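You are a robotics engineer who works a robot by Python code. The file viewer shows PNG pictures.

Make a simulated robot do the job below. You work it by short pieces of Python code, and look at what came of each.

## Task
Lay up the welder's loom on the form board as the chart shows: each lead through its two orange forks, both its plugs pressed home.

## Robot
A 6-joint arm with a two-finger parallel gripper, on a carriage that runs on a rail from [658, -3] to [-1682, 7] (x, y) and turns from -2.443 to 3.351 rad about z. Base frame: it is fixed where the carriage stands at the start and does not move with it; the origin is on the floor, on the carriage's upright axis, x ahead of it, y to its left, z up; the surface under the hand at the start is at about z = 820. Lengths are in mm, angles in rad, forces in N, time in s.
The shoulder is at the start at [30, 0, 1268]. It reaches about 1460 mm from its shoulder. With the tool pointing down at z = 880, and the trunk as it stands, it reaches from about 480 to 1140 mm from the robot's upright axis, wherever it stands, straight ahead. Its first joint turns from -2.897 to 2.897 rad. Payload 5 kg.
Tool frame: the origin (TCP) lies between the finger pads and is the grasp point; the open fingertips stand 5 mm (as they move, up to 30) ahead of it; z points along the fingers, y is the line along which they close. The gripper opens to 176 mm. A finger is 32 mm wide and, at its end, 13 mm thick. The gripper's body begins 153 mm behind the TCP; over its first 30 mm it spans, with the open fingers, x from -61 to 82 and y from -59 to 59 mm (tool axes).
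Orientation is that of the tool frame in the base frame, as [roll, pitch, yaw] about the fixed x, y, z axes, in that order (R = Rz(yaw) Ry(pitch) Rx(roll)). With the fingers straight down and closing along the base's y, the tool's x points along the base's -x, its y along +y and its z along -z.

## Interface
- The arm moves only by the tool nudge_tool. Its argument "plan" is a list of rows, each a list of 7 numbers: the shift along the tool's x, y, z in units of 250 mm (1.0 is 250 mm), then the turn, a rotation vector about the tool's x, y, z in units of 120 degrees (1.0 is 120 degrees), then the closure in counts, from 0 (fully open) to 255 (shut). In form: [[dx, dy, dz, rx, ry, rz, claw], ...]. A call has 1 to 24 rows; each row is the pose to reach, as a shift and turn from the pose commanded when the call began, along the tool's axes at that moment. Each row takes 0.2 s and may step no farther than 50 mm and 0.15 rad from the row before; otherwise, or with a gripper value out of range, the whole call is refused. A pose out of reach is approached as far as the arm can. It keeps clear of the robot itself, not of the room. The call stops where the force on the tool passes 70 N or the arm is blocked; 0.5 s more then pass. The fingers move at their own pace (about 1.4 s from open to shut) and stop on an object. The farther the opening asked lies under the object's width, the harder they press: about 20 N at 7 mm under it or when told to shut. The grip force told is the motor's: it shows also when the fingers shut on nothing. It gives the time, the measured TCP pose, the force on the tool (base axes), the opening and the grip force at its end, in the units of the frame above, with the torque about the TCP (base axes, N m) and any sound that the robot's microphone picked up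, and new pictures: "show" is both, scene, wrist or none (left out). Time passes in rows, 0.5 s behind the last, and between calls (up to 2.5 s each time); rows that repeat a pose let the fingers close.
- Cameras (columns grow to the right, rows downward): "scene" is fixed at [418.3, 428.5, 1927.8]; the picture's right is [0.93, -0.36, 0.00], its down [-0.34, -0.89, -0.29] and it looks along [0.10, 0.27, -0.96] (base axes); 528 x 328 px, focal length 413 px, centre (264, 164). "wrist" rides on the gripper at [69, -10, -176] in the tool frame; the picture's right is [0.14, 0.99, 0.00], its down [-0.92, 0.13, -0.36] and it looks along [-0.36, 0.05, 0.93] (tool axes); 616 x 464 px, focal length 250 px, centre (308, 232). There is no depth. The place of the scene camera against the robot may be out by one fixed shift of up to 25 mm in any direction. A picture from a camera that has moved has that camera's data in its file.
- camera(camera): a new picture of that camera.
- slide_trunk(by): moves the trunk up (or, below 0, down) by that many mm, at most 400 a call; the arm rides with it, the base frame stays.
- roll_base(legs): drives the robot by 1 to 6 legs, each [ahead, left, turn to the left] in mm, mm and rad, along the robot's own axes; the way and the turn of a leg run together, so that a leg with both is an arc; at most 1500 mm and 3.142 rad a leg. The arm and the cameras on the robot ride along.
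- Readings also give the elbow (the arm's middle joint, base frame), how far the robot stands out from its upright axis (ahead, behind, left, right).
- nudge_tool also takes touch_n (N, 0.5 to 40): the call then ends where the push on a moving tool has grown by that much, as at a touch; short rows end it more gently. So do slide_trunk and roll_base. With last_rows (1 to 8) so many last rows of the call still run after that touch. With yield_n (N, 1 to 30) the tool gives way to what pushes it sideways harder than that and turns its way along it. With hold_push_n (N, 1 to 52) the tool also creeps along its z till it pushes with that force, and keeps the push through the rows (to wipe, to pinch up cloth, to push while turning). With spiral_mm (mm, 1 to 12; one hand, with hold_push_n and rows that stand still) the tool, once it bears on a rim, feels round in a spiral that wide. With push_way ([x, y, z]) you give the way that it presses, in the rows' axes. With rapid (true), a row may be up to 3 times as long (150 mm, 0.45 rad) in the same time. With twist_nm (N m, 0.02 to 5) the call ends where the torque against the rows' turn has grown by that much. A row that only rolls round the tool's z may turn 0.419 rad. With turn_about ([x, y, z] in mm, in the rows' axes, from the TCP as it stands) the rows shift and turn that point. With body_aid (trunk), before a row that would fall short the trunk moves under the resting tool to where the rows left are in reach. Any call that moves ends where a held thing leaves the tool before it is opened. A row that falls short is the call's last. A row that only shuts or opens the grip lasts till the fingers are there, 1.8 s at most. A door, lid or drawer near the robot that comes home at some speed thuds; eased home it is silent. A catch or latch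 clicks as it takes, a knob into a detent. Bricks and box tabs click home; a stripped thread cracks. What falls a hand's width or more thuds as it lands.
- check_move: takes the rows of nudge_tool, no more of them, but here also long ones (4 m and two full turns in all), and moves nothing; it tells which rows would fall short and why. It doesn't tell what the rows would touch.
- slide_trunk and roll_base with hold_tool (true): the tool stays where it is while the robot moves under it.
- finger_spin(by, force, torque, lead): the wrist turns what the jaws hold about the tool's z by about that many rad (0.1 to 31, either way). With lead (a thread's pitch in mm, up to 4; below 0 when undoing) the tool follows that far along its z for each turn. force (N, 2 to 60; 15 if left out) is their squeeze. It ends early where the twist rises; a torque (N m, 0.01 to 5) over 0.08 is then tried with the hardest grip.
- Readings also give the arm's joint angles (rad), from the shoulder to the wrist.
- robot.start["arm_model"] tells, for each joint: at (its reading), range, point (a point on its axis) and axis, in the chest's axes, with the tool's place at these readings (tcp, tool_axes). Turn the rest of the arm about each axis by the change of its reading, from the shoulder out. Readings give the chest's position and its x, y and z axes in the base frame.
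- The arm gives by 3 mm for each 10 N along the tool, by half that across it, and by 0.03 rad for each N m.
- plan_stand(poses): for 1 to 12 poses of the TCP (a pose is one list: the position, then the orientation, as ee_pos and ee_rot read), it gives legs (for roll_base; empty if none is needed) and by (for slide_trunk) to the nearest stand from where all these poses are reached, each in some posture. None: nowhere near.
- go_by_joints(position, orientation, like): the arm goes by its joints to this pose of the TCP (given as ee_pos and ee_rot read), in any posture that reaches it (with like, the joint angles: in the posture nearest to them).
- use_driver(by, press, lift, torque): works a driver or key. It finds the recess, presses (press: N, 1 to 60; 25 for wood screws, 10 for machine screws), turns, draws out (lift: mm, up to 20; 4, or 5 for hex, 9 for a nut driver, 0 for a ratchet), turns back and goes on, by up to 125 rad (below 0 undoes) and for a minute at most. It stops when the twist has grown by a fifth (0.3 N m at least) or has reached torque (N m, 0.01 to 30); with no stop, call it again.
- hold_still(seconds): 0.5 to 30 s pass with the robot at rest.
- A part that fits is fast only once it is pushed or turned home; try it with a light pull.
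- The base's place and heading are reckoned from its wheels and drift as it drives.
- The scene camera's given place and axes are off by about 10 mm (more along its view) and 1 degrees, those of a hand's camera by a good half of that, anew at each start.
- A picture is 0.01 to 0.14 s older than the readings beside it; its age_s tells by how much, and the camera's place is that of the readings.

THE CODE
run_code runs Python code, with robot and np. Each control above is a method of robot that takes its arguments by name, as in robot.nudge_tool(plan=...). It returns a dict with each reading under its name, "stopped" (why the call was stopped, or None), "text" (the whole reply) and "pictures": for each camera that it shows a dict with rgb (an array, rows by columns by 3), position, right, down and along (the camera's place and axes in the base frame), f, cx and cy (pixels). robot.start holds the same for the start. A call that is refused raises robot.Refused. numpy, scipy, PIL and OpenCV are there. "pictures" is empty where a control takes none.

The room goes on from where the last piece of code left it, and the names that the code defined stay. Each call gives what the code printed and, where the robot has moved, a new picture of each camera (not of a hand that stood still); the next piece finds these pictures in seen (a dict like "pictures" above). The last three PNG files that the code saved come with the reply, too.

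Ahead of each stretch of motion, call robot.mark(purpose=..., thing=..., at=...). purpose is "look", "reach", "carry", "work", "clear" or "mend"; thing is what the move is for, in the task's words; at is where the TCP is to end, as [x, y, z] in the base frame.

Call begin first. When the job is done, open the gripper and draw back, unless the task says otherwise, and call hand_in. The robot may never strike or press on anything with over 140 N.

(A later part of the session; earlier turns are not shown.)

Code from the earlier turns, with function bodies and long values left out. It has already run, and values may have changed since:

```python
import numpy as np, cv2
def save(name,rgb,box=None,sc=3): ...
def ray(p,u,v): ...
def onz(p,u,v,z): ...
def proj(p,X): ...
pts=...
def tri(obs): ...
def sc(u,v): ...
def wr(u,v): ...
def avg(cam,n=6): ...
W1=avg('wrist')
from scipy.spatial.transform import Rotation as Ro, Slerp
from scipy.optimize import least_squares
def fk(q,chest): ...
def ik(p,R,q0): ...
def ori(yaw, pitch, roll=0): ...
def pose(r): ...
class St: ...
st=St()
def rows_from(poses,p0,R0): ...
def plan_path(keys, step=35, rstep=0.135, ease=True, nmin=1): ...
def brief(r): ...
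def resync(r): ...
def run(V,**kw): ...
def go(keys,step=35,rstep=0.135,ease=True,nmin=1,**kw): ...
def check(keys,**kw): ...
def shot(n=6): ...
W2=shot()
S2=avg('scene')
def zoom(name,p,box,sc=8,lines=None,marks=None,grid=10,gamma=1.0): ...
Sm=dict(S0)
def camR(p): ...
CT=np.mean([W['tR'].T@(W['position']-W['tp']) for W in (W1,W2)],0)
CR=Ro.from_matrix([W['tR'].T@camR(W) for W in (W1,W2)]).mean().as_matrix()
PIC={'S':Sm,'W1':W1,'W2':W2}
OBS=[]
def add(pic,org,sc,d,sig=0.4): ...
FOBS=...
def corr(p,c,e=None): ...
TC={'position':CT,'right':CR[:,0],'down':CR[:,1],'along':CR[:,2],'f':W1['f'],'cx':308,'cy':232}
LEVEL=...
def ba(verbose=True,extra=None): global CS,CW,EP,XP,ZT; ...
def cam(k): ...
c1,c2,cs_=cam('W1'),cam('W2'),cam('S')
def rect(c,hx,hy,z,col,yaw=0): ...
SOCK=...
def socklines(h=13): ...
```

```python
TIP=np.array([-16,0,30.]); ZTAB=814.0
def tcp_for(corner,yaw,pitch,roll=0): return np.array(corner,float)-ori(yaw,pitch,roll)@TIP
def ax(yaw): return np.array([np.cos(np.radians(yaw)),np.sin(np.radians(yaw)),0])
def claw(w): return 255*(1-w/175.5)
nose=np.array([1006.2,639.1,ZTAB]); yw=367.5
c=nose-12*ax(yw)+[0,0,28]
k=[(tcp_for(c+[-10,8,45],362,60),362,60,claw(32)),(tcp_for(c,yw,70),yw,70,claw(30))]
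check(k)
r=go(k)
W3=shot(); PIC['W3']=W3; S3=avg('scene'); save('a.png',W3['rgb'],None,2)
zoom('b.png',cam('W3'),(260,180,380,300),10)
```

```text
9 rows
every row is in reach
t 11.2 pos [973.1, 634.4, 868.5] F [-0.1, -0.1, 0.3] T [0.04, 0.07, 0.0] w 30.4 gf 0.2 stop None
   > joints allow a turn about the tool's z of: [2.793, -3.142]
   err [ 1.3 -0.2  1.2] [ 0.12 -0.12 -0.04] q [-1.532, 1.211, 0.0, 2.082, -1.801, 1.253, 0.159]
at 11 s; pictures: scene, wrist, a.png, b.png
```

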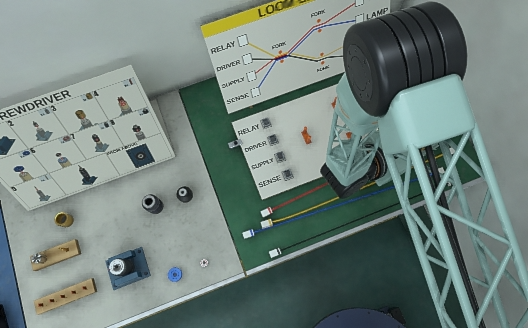

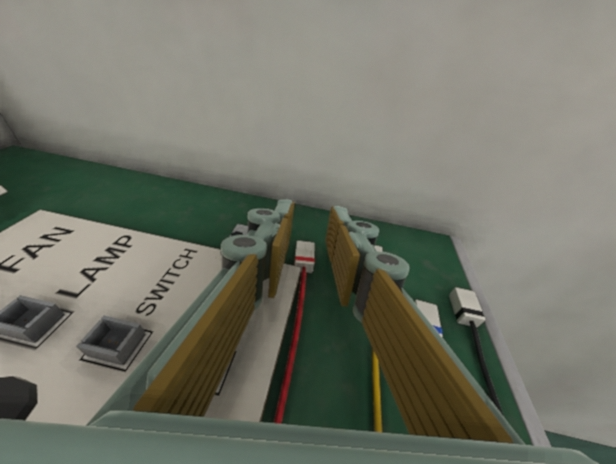

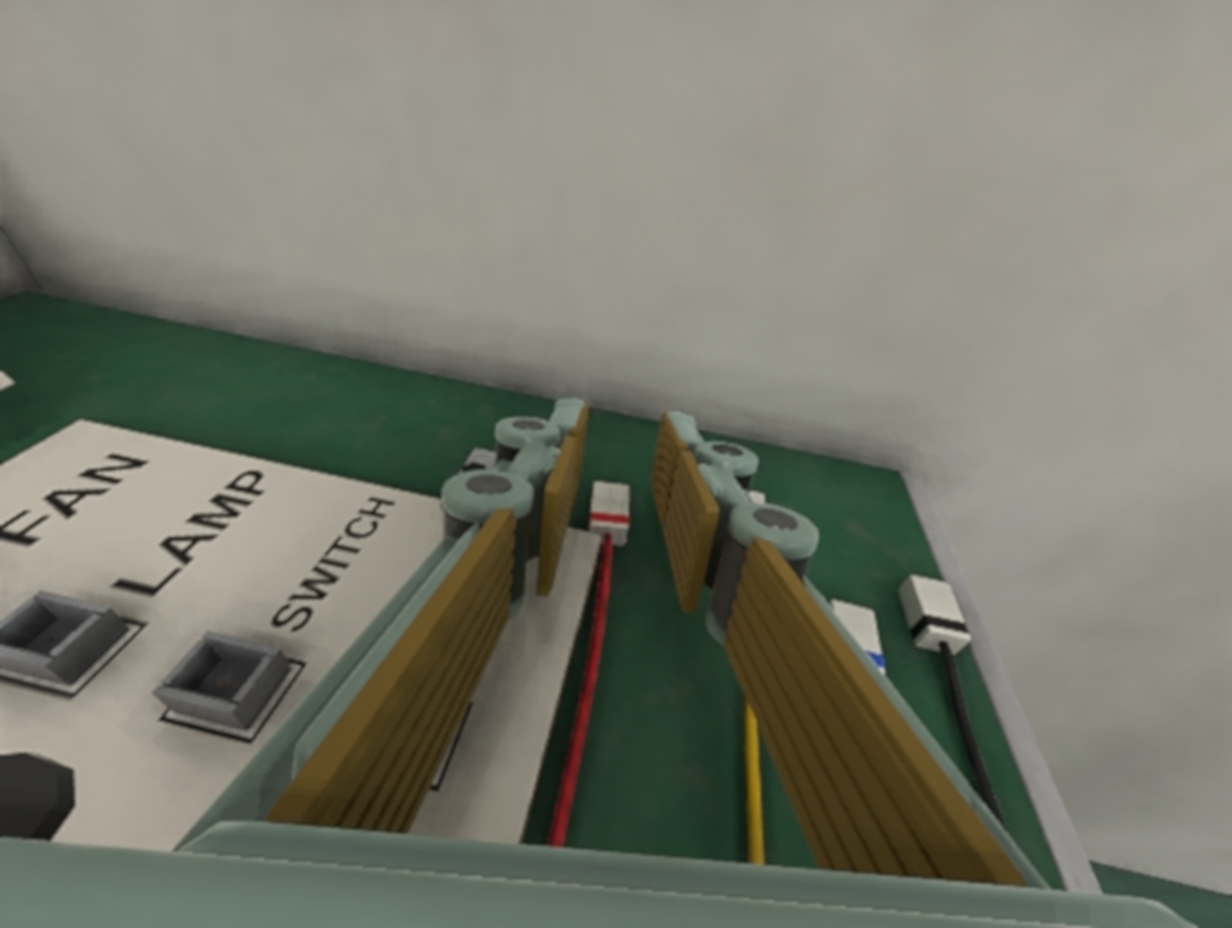

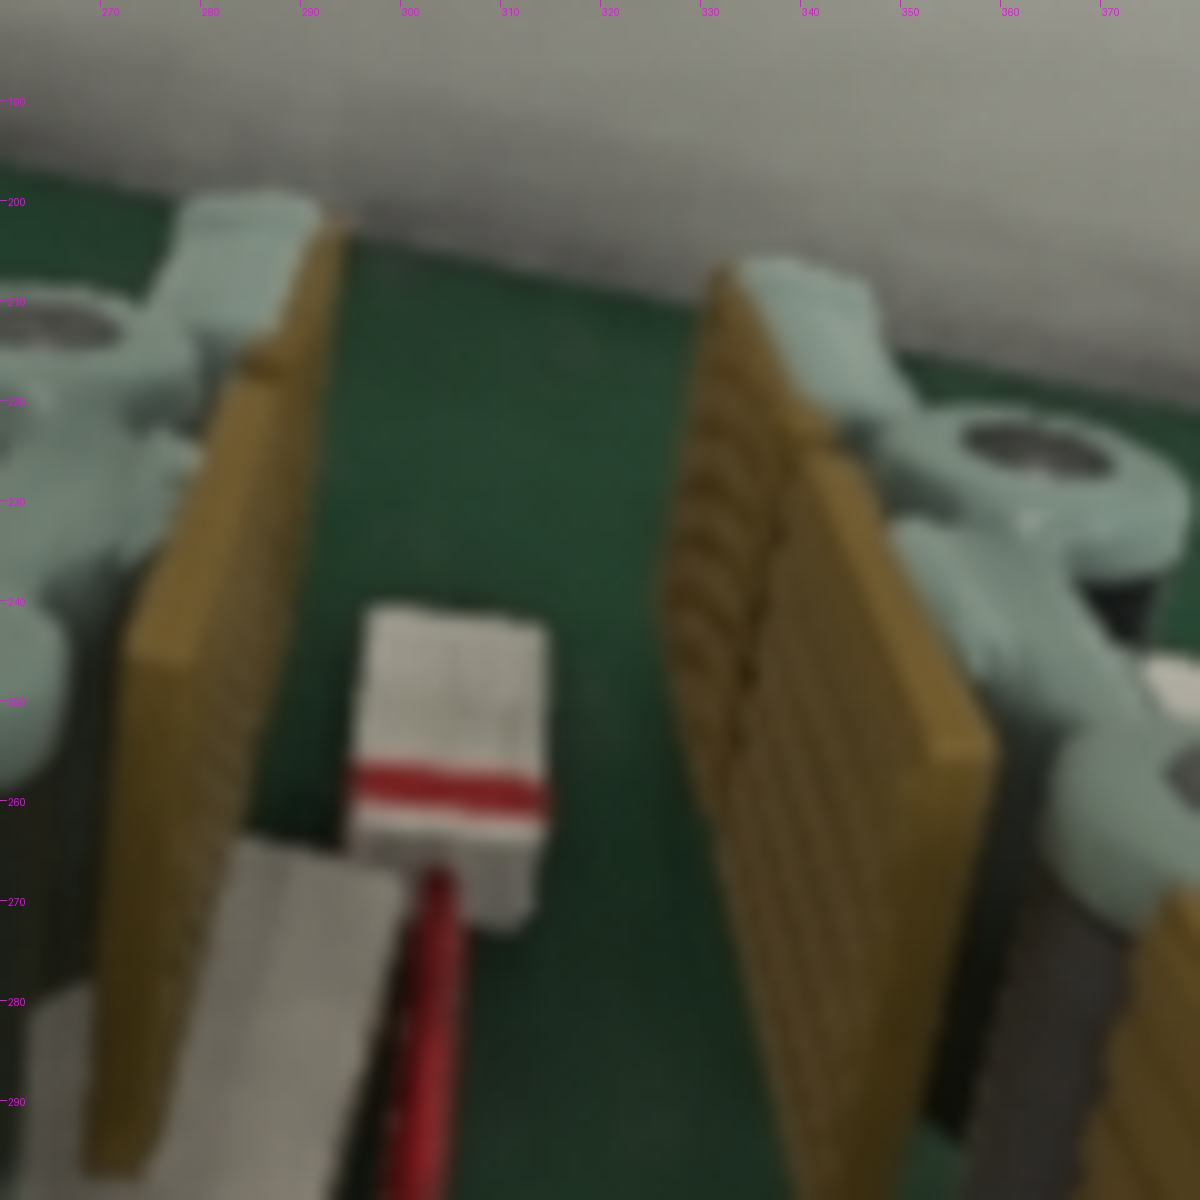

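```python
zoom('a.png',cam('W3'),(0,285,160,380),8,gamma=.8)
zoom('b.png',cam('W3'),(410,225,500,345),9,gamma=.8)
zoom('c.png',cam('W3'),(0,135,100,225),9,gamma=.8)
```

```text
at 11 s; pictures: a.png, b.png, c.png
```

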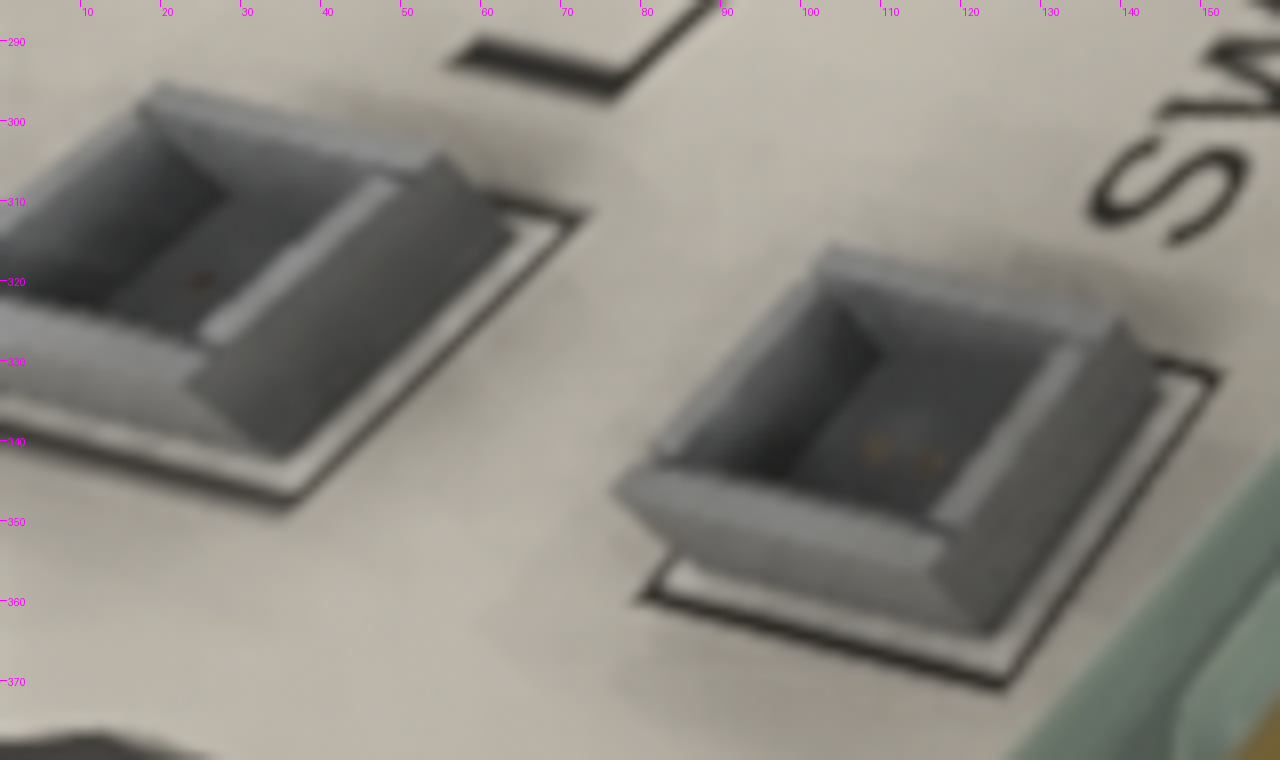

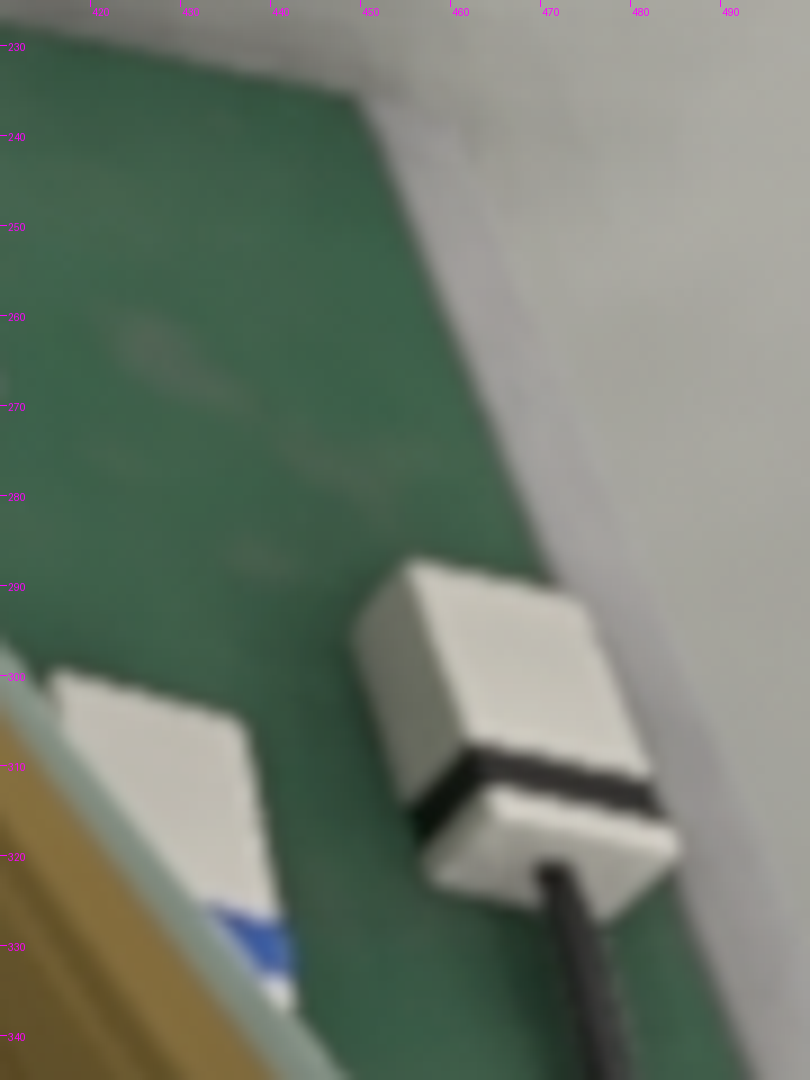

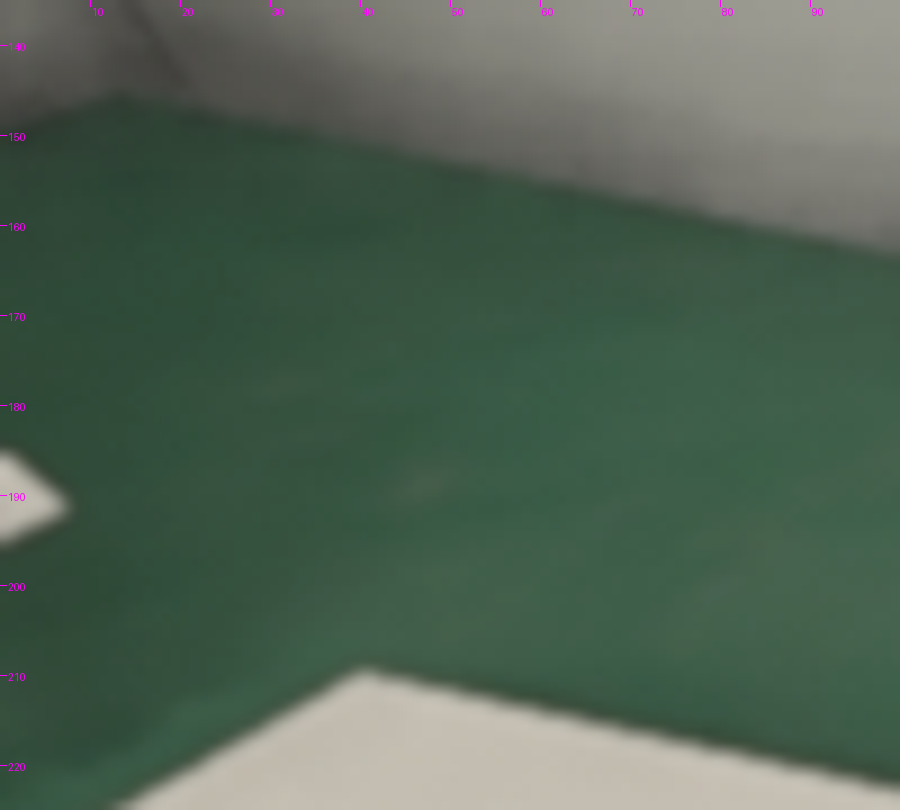

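```python
add('W3',(0,285),8,{'SW+-':(1215,376),'SW--':(1004,686),'SW-+':(648,595),'LA+-':(580,218),'LA--':(286,503)})
add('W3',(410,225),9,{'k+':(412,556),'k-':(582,599),'ks':(566,781),'b+':(52,667),'b-':(245,719),'mat':(358,97)})
add('W3',(0,135),9,{'BR':(363,665),'chart':(72,507)})
add('W3',(260,180),10,{'r+':(368,603),'r-':(550,622),'rs':(450,790),'FR':(408,877)})
FOBS+=[(1,-1,30.4,294.6,201.7),(1,1,30.4,331.6,206.2),(-1,1,30.4,326,239)]
ba()
c3=cam('W3'); zb=XP['BR'][2]; zp=XP['ks'][2]
def at(c,org,sc,u,v,z): return onz(c,org[0]+u/sc,org[1]+v/sc,z).round(1)
print('plug rear top',at(c3,(410,225),9,490,812,zp),at(c3,(410,225),9,683,850,zp))
print('plug bottom',[ (z,at(c3,(410,225),9,428,885,z),at(c3,(410,225),9,350,635,z)) for z in (812,813,814,815)])
print('sock foot',at(c3,(0,285),8,992,634,zb),at(c3,(0,285),8,1163,397,zb))
for z in (836,837,838,839,840): print(z,'rim',at(c3,(0,285),8,930,575,z),at(c3,(0,285),8,612,492,z),at(c3,(0,285),8,1120,320,z),at(c3,(0,285),8,832,243,z))
for z in (826,827,828,829,830): print(z,'floor corner',at(c3,(0,285),8,882,352,z))
```

```text
W2 mat [-0.9 -0.2]
  finger 1 -1 176.2 [ 0.5 -0.3]
  finger -1 -1 176.2 [ 0.2 -2. ]
  finger 1 1 176.2 [-0.3 -0.4]
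  finger -1 1 176.2 [ 0.2 -0.9]
  finger 1 -1 37.5 [0.5 0.3]
  finger 1 1 37.5 [-0.5 -0.4]
  finger -1 1 37.5 [-0.9  0.1]
  finger -1 -1 37.5 [0.5 0.4]
  finger 1 -1 30.4 [ 0.4 -0.2]
  finger 1 1 30.4 [-0.5  0.1]
  finger -1 1 30.4 [-0.7  0.6]
cw [-1.95  1.12  4.22  0.41 -0.06  0.1 ] [0.53 0.78 0.68 0.2  0.12 0.18] cs [-6.55 12.51  3.23 -0.18 -0.66  0.42] zt [29.4 -0.8] [1.3 0.3] cost 32.400031378210656
W1 [ 0.69  0.13 -0.06  0.03 -0.16  0.06]
W2 [ 0.03  0.01  0.71 -0.08 -0.03 -0.1 ]
W3 [-0.8  -0.13 -0.53  0.01  0.07  0.1 ]
BR [972.6 878.1 829.7] [1.2 1.2 1.5]
FR [972.3 638.4 829.6] [1.1 0.7 1.5]
LA+- [894.2 771.3 829.8] [0.9 0.8 1.5]
LA-- [870.9 771.4 829.8] [0.9 0.8 1.5]
SH-+ [870.7 690.4 829.6] [1.  0.8 1.5]
SW+- [894.  717.6 829.8] [0.9 0.7 1.5]
SW-+ [871.1 744.2 829.6] [0.8 0.7 1.5]
SW-- [871.  717.4 829.7] [0.8 0.7 1.5]
b+ [966.1 542.3 829.9] [1.2 1.  1.6]
b- [964.9 525.3 830.1] [1.2 1.  1.5]
bs [942.3 535.6 830. ] [1.2 1.  1.5]
chart [972.  899.3 843.4] [1.2 1.3 1.6]
fl+ [767.1 722.4 869.7] [0.9 0.8 1.5]
fl- [767.3 694.3 869.7] [0.9 0.8 1.4]
fu+ [767.  822.1 869.7] [1.1 1.  1.5]
fu- [767.5 794.2 869.8] [1.  0.9 1.5]
k+ [988.6 504.8 830.1] [1.3 1.2 1.5]
k- [988.3 488.3 830.1] [1.3 1.2 1.5]
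ks [965.6 497.2 830.2] [1.3 1.1 1.5]
mat [1078.3  480.9  818.7] [1.9 1.4 2. ]
r+ [1004.   648.5  830. ] [1.2 0.7 1.5]
r- [1006.4  631.4  830.1] [1.2 0.7 1.5]
rs [982.  636.6 830.2] [1.1 0.7 1.5]
screw [983.3 698.2 837.3] [1.2 0.7 2.2]
y+ [1020.7  583.4  830.1] [1.3 0.9 1.5]
y- [1021.   566.4  830.2] [1.3 1.  1.5]
ys [997.8 574.9 830. ] [1.2 0.9 1.5]
plug rear top [960.7 505.2 830.2] [961.3 488.5 830.2]
plug bottom [(812, array([965.3, 499.9, 812. ]), array([993.6, 500.1, 812. ])), (813, array([964.5, 500.7, 813. ]), array([992.7, 500.9, 813. ])), (814, array([963.8, 501.4, 814. ]), array([991.8, 501.6, 814. ])), (815, array([963. , 502.1, 815. ]), array([990.9, 502.3, 815. ]))]
sock foot [873.8 720.5 829.7] [891.6 720.4 829.7]
836 rim [874.7 723.3 836. ] [874.8 747.1 836. ] [893.9 723.5 836. ] [894.4 747.4 836. ]
837 rim [874.4 722.7 837. ] [874.5 746.3 837. ] [893.5 722.8 837. ] [894.  746.6 837. ]
838 rim [874.1 722.1 838. ] [874.3 745.5 838. ] [893.1 722.2 838. ] [893.5 745.8 838. ]
839 rim [873.8 721.5 839. ] [874.  744.8 839. ] [892.7 721.6 839. ] [893.1 745.  839. ]
840 rim [873.6 720.9 840. ] [873.7 744.  840. ] [892.3 721.  840. ] [892.7 744.2 840. ]
826 floor corner [891.3 744.9 826. ]
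827 floor corner [890.9 744.1 827. ]
828 floor corner [890.6 743.4 828. ]
829 floor corner [890.2 742.7 829. ]
830 floor corner [889.8 742.  830. ]
at 11 s; pictures: none, as the robot has not moved
```

```python
st.p=st.p+[1.0,0.3,0.9]
ZTAB=819.0
nose=np.array([1005.2,640.0,ZTAB]); yw=367.8
c=nose-5*ax(yw)+[0,0,5.5]
r=go([(tcp_for(c,yw,70),yw,70,claw(30))],step=10,touch_n=4)
W4=shot(); zoom('b.png',corr(W4,CW),(260,180,380,300),8)
```

```text
t 12.5 pos [977.1, 636.9, 850.1] F [0.0, -0.7, -0.4] T [0.03, 0.02, 0.03] w 30.4 gf 0.0 stop None
   > joints allow a turn about the tool's z of: [2.793, -3.142]
   err [-0.6  0.7  0.3] [ 0.11 -0.12 -0.28] q [-1.524, 1.243, 0.0, 2.058, -1.81, 1.257, 0.164]
at 12 s; pictures: scene, wrist, b.png
```

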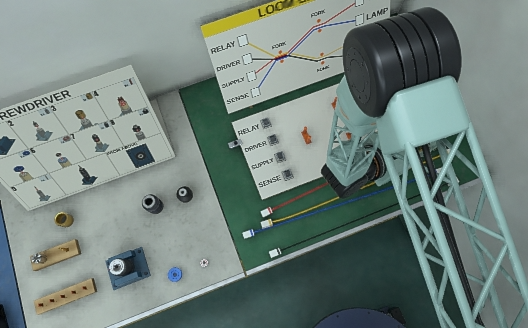

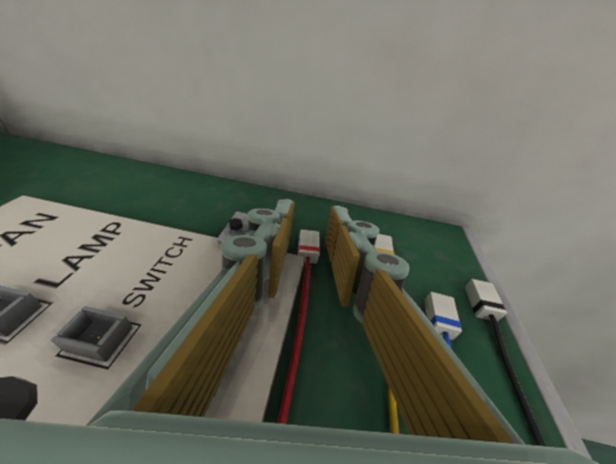

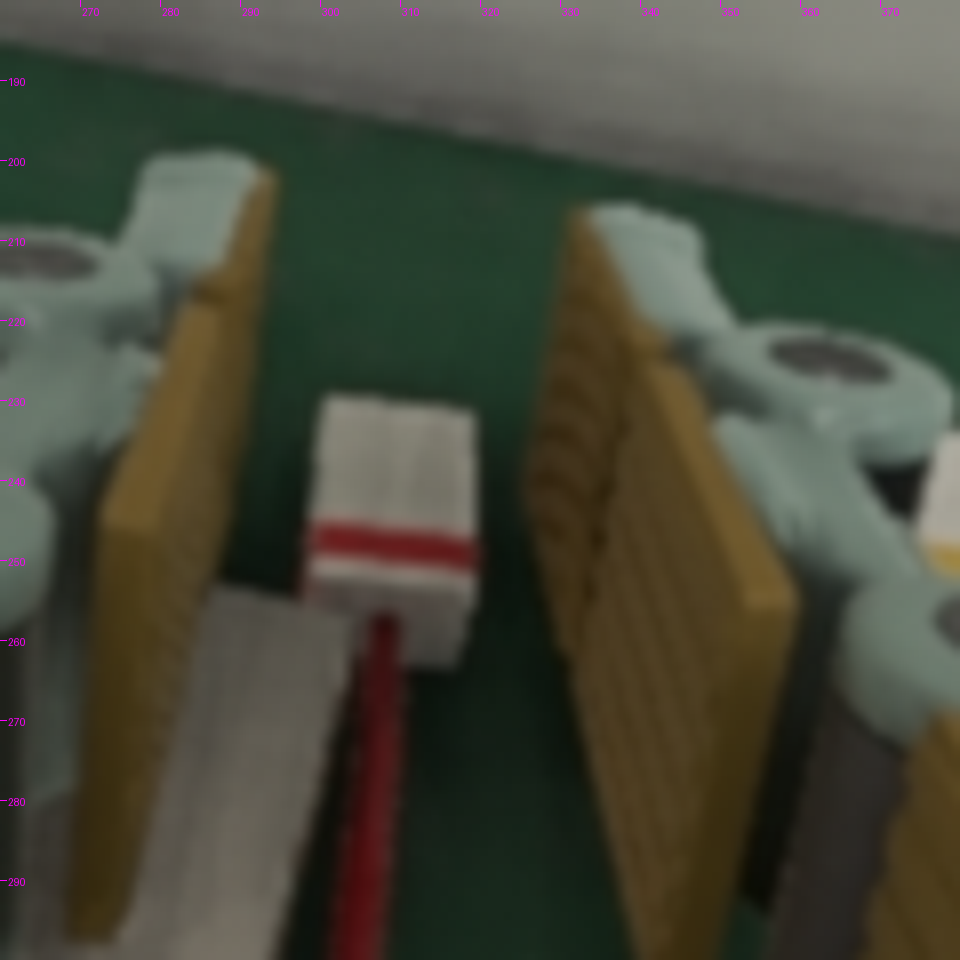

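```python
def hold(n,c=None,**kw):
    c=st.claw if c is None else c
    return run(np.array([np.r_[st.p,st.yaw,st.pitch,c,st.roll]]*n),**kw)
r=hold(2,255)
robot.mark(purpose='carry',thing="red lead's right plug, clear of the board's corner",at=list(st.p+25*ax(yw)))
r=go([(st.p+25*ax(yw)+[0,0,0.5],yw,70,255)],step=12)
W5=shot(); zoom('b.png',corr(W5,CW),(260,180,380,300),8)
```

```text
t 13.4 pos [977.2, 636.9, 850.2] F [1.2, 0.0, 1.0] T [0.01, -0.03, -0.01] w 16.3 gf 20.1 stop None
   > mean force: [-0.03, -0.26, 0.29]
   > joints allow a turn about the tool's z of: [2.793, -3.142]
   err [-0.5  0.7  0.4] [ 0.12 -0.06  0.29] q [-1.524, 1.243, 0.0, 2.063, -1.822, 1.26, 0.169]
t 14.6 pos [1003.2, 640.8, 850.0] F [0.7, 0.1, 0.0] T [0.0, -0.01, -0.01] w 16.3 gf 19.7 stop None
   > joints allow a turn about the tool's z of: [2.793, -3.142]
   err [ 0.7  1.2 -0.3] [ 0.09 -0.    0.24] q [-1.484, 1.241, 0.0, 2.051, -1.857, 1.262, 0.155]
at 15 s; pictures: scene, wrist, b.png
```

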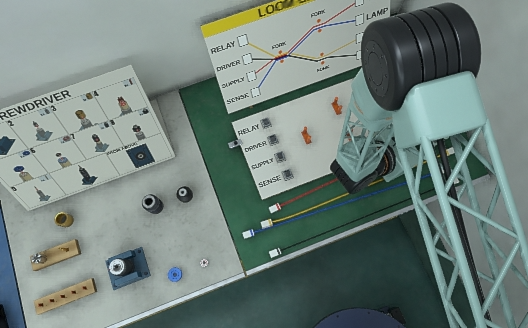

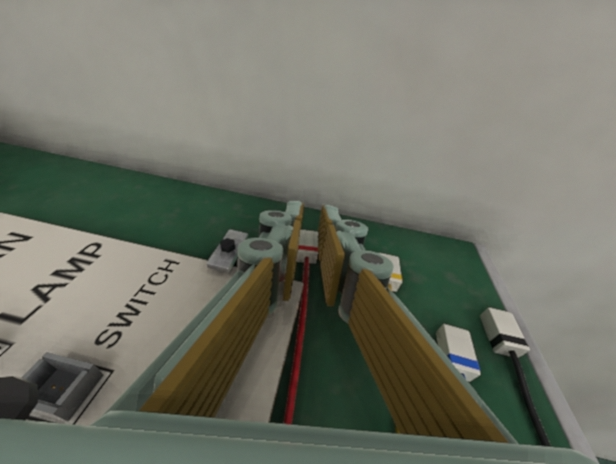

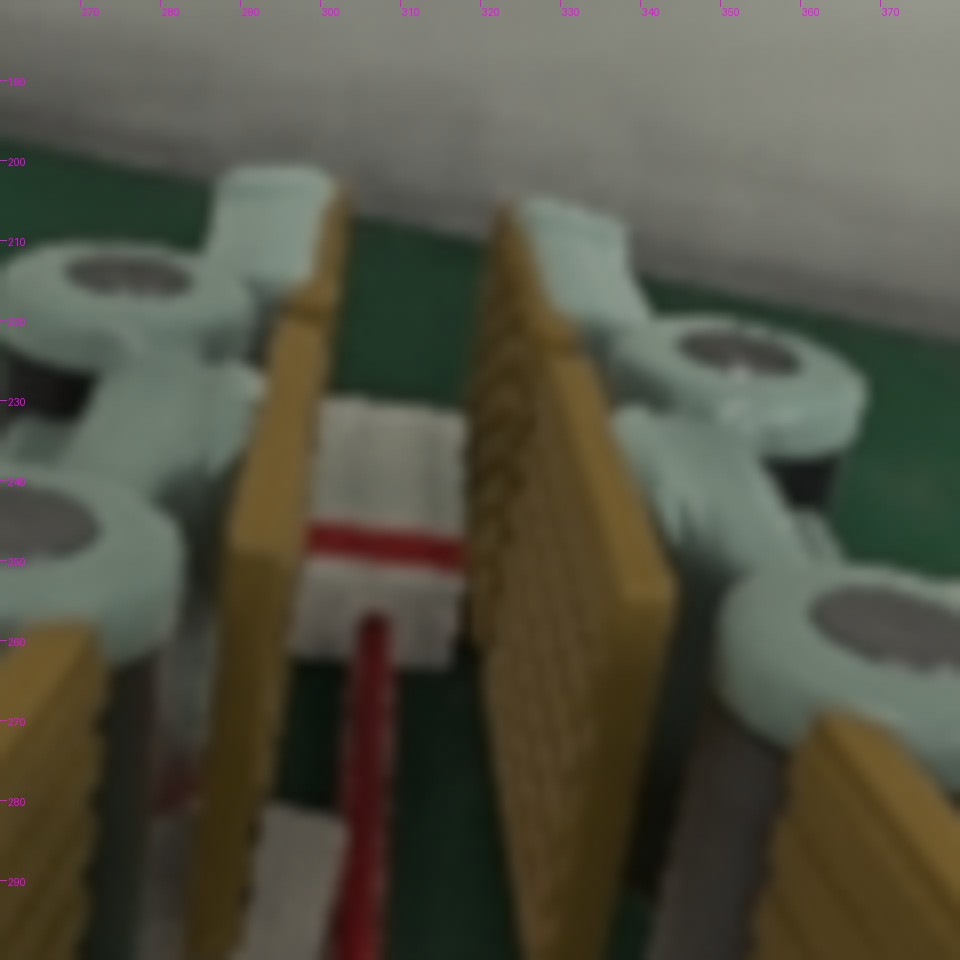

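```python
robot.mark(purpose='reach',thing="rear half of the red lead's right plug",at=list(st.p-12.5*ax(yw)+[0,0,-5]))
p0=st.p.copy()
V=[np.r_[p0,yw,70,claw(25),0],np.r_[p0-6*ax(yw),yw,70,claw(25),0],np.r_[p0-12.5*ax(yw)+[0,0,-1],yw,70,claw(25),0]]
r=run(np.array(V))
r=go([(st.p+[0,0,-7],yw,70,claw(25))],step=1,ease=False,touch_n=2.5)
print(st.p+st.R@TIP)
W6=shot(); zoom('b.png',corr(W6,CW),(260,180,380,300),8)
```

```text
t 15.8 pos [989.2, 639.0, 848.9] F [-0.5, -0.3, 0.3] T [0.0, 0.01, 0.02] w 25.3 gf 0.1 stop None
   > joints allow a turn about the tool's z of: [2.793, -3.142]
   err [-0.9  1.1 -0.4] [0.12 0.06 0.18] q [-1.504, 1.244, 0.0, 2.056, -1.841, 1.262, 0.166]
t 17.6 pos [990.1, 639.6, 845.2] F [0.2, -0.3, 0.6] T [-0.02, -0.03, 0.01] w 24.6 gf 0.0 stop stopped in row 7: the force on the tool changed by as much as was asked; the commanded pose now lies on the row's line, as far along as the tool got
   > joints allow a turn about the tool's z of: [2.793, -3.142]
   > stopped in row 7: the force on the tool changed by as much as was asked; the commanded pose now lies on the row's line, as far along as the tool got
   err [0. 0. 0.] [0. 0. 0.] q [-1.504, 1.25, 0.0, 2.053, -1.841, 1.262, 0.166]
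[1012.64555879  642.83159572  819.95609841]
at 18 s; pictures: scene, wrist, b.png
```

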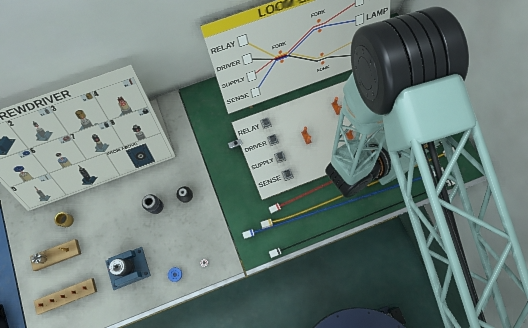

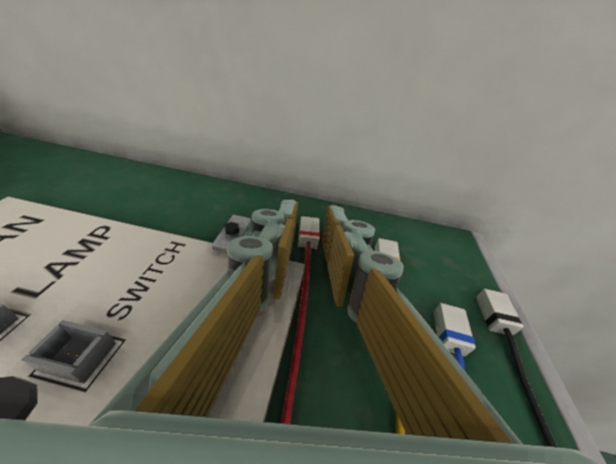

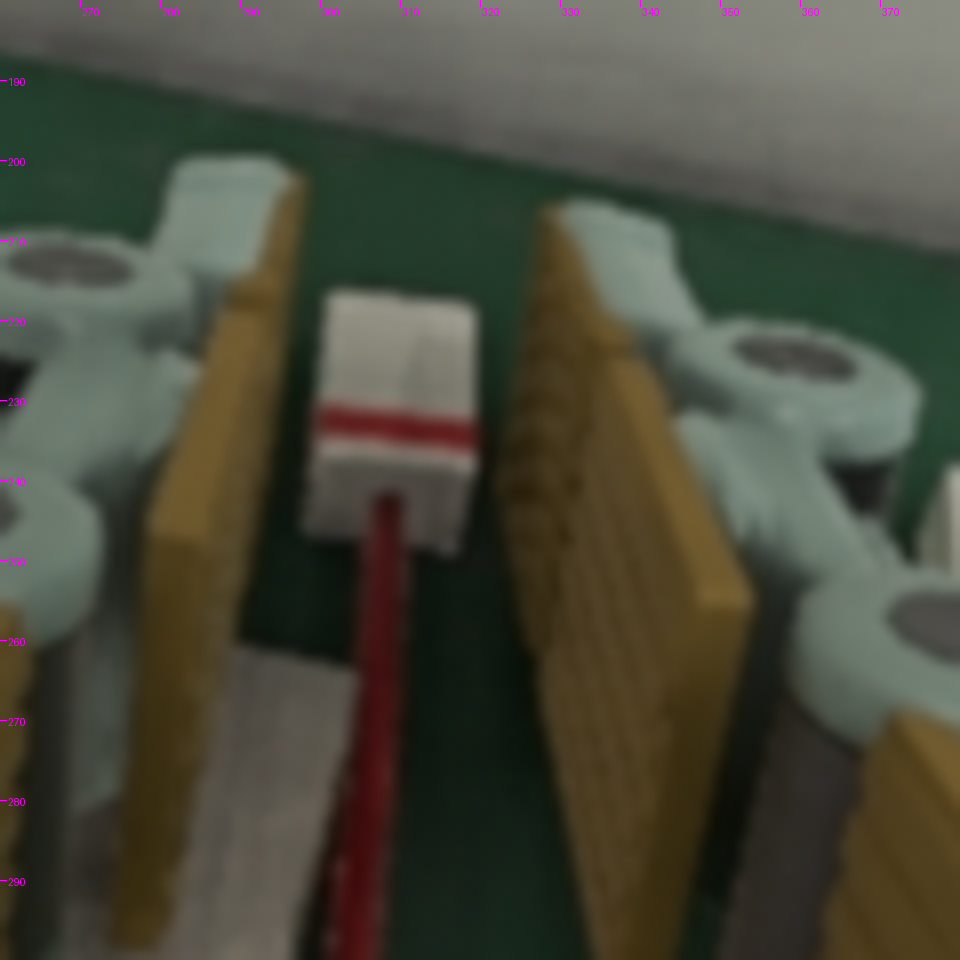

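```python
ZTAB=819.5
st.yaw,st.pitch,st.roll=yw,70,0
r=run(np.array([np.r_[st.p+[0,0,0.8],yw,70,255,0]]*3))
W7=shot()
PL=(28,16.4,12)
def pluglines(N,Rp,col=(0,255,255)):
    # Rp columns: toward nose, across (width), up (thickness)
    P={(a,b,c):N+Rp@np.array([-PL[0]*a,PL[1]/2*b,PL[2]/2*c]) for a in(0,1) for b in(-1,1) for c in(-1,1)}
    L=[]
    for k1 in P:
        for k2 in P:
            if k1<k2 and sum(x!=y for x,y in zip(k1,k2))==1: L.append((P[k1],P[k2],col))
    return L
def Rflat(yaw): return Ro.from_euler('z',yaw,degrees=True).as_matrix()
tc=corr(TC,CW)
N=np.array([1030,643.6,825.5]); Nt=st.R.T@(N-st.p); Nt[1]=0; Rt=st.R.T@Rflat(yw); print(Nt)
tcp_=dict(tc);tcp_['rgb']=W7['rgb']
zoom('b.png',tcp_,(280,195,345,265),14,pluglines(Nt,Rt))
```

```text
t 18.3 pos [989.1, 638.6, 845.0] F [0.6, 0.4, 0.9] T [0.04, -0.03, 0.06] w 16.0 gf 19.3 stop None
   > mean force: [0.27, 0.13, 0.68]
   > joints allow a turn about the tool's z of: [2.793, -3.142]
   err [-1. -1. -1.] [-0.33  0.17 -0.27] q [-1.504, 1.248, 0.0, 2.047, -1.827, 1.255, 0.152]
[-5.55768572  0.         44.66837417]
at 18 s; pictures: scene, wrist, b.png
```

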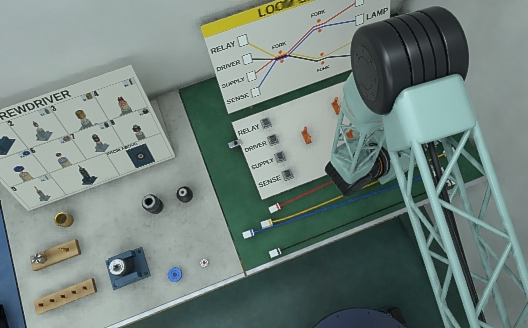

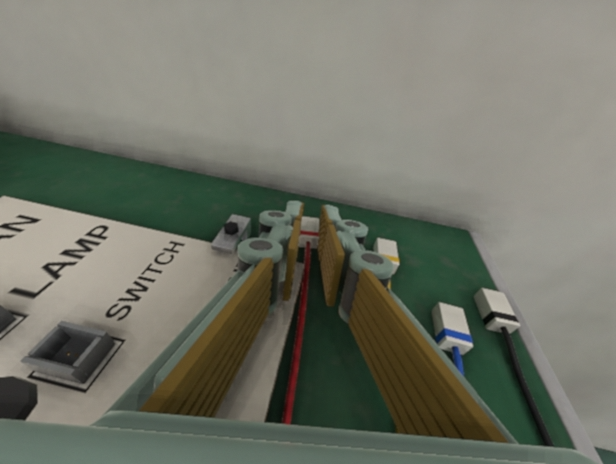

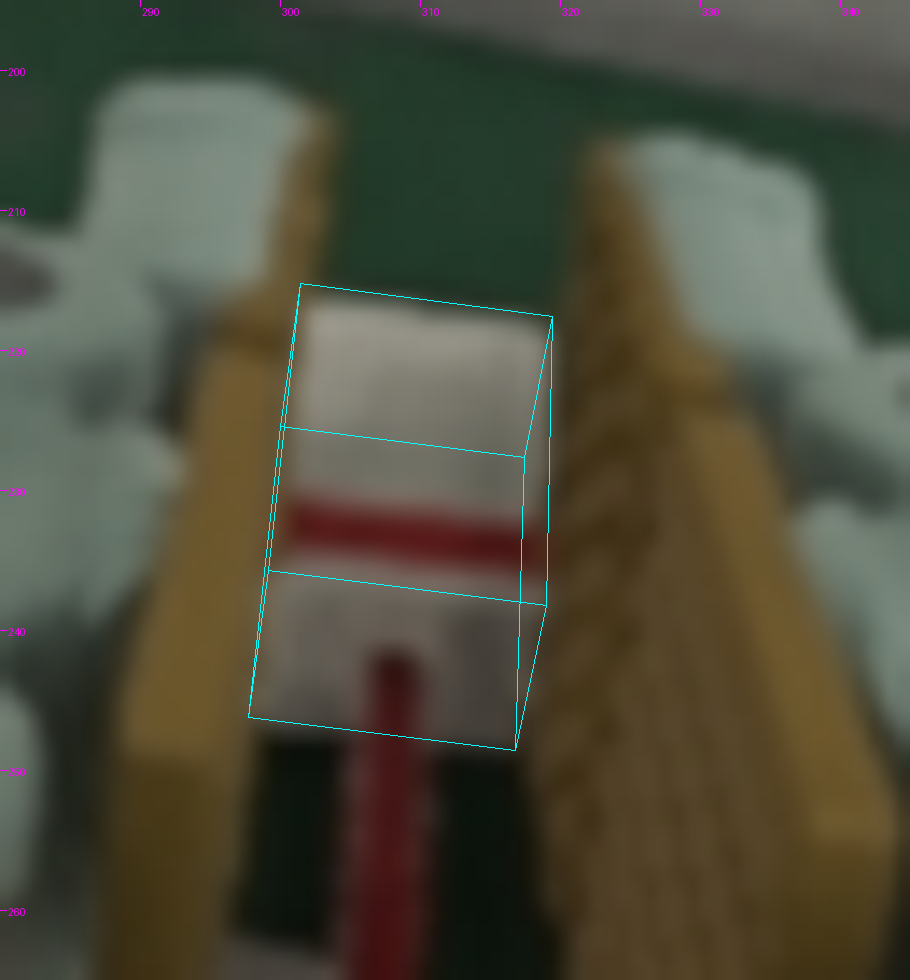

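```python
Nt=np.array([-6.0,0,44.4])
def nk(N,yaw,pitch,c=255,roll=0): return (np.array(N,float)-ori(yaw,pitch,roll)@Nt,yaw,pitch,c,roll)
for k_,y in zip(['SHUNT','SWITCH','LAMP','FAN'],[677.1,731,784.9,838.8]): SOCK[k_]=(882.6,y)
ZB=831.0
k=[nk([1025,645,870],yw,66),nk([985,690,960],366,45),nk([925,780,1000],362,12),nk([888,836,930],360,-16),nk([882.6,838.8,868],360,-20)]
check(k)
robot.mark(purpose='carry',thing="red lead's right plug to FAN",at=list(k[-1][0]))
r=go(k,step=28,rstep=0.12)
W8=shot(); PIC['W8']=W8; save('a.png',W8['rgb'],None,2)
zoom('b.png',corr(W8,CW),(260,160,370,270),10,socklines(10.5))
```

```text
16 rows
every row is in reach
t 22.7 pos [904.0, 838.5, 907.1] F [0.3, 0.0, 0.4] T [0.01, -0.01, -0.01] w 16.0 gf 19.4 stop None
   > joints allow a turn about the tool's z of: [5.236, -0.698]
   err [ 0.6 -0.3 -0.6] [ 0.25  0.22 -0.38] q [-1.152, 1.051, 0.0, 1.393, 0.417, 0.888, -2.29]
at 23 s; pictures: scene, wrist, a.png, b.png
```

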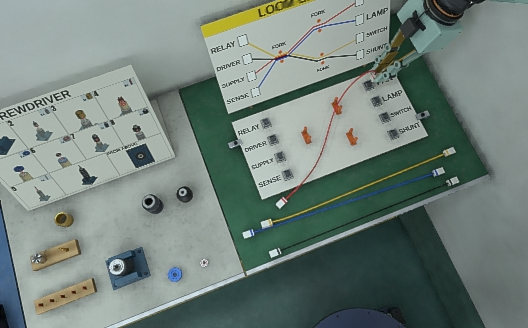

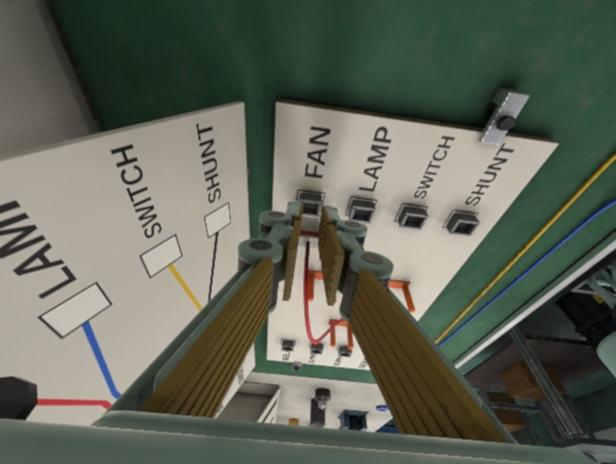

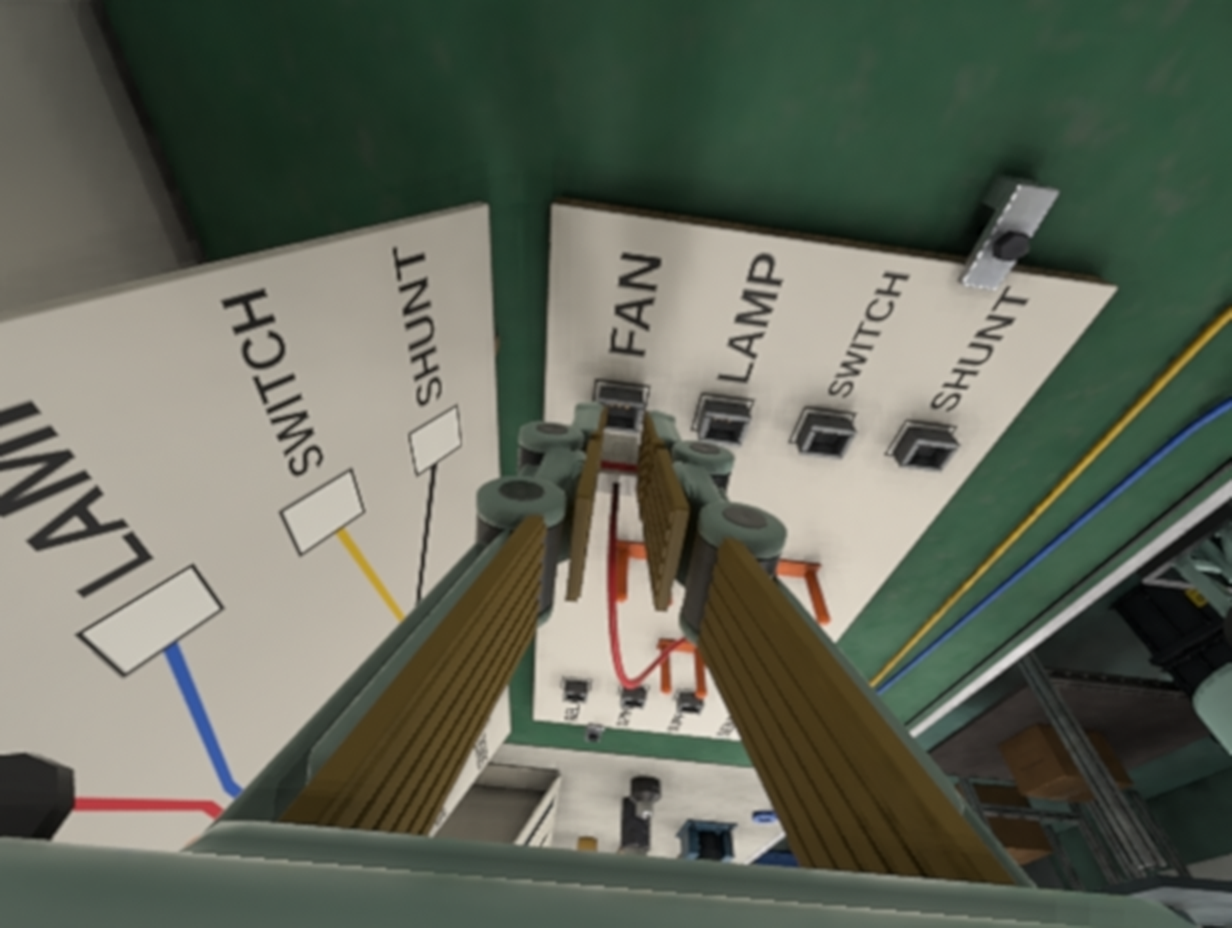

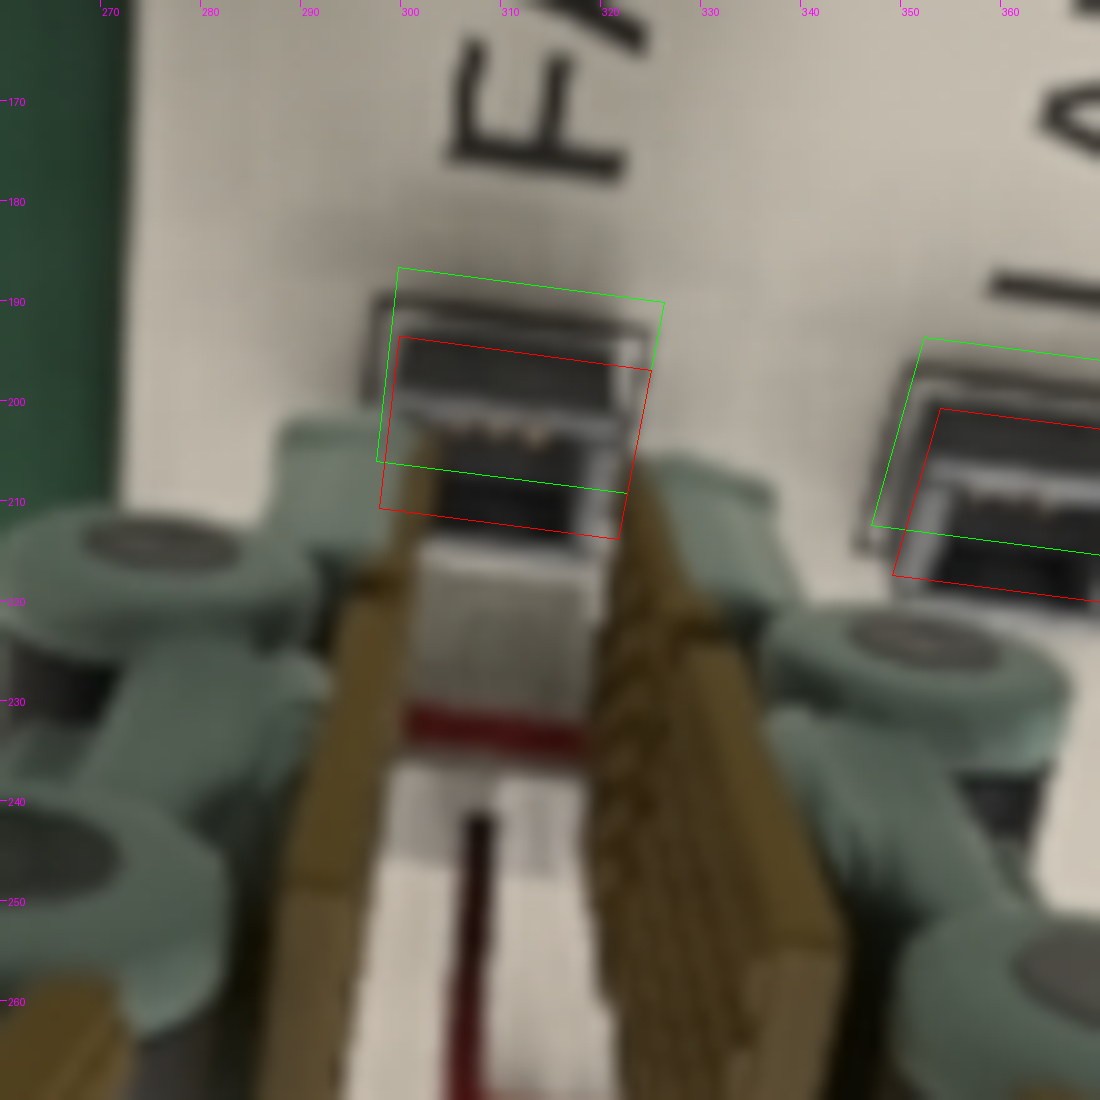

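```python
zoom('a.png',W8,(335,185,490,245),9,gamma=.8)
zoom('b.png',W8,(230,90,290,120),12)
zoom('c.png',W8,(475,85,570,155),10)
```

```text
at 23 s; pictures: a.png, b.png, c.png
```

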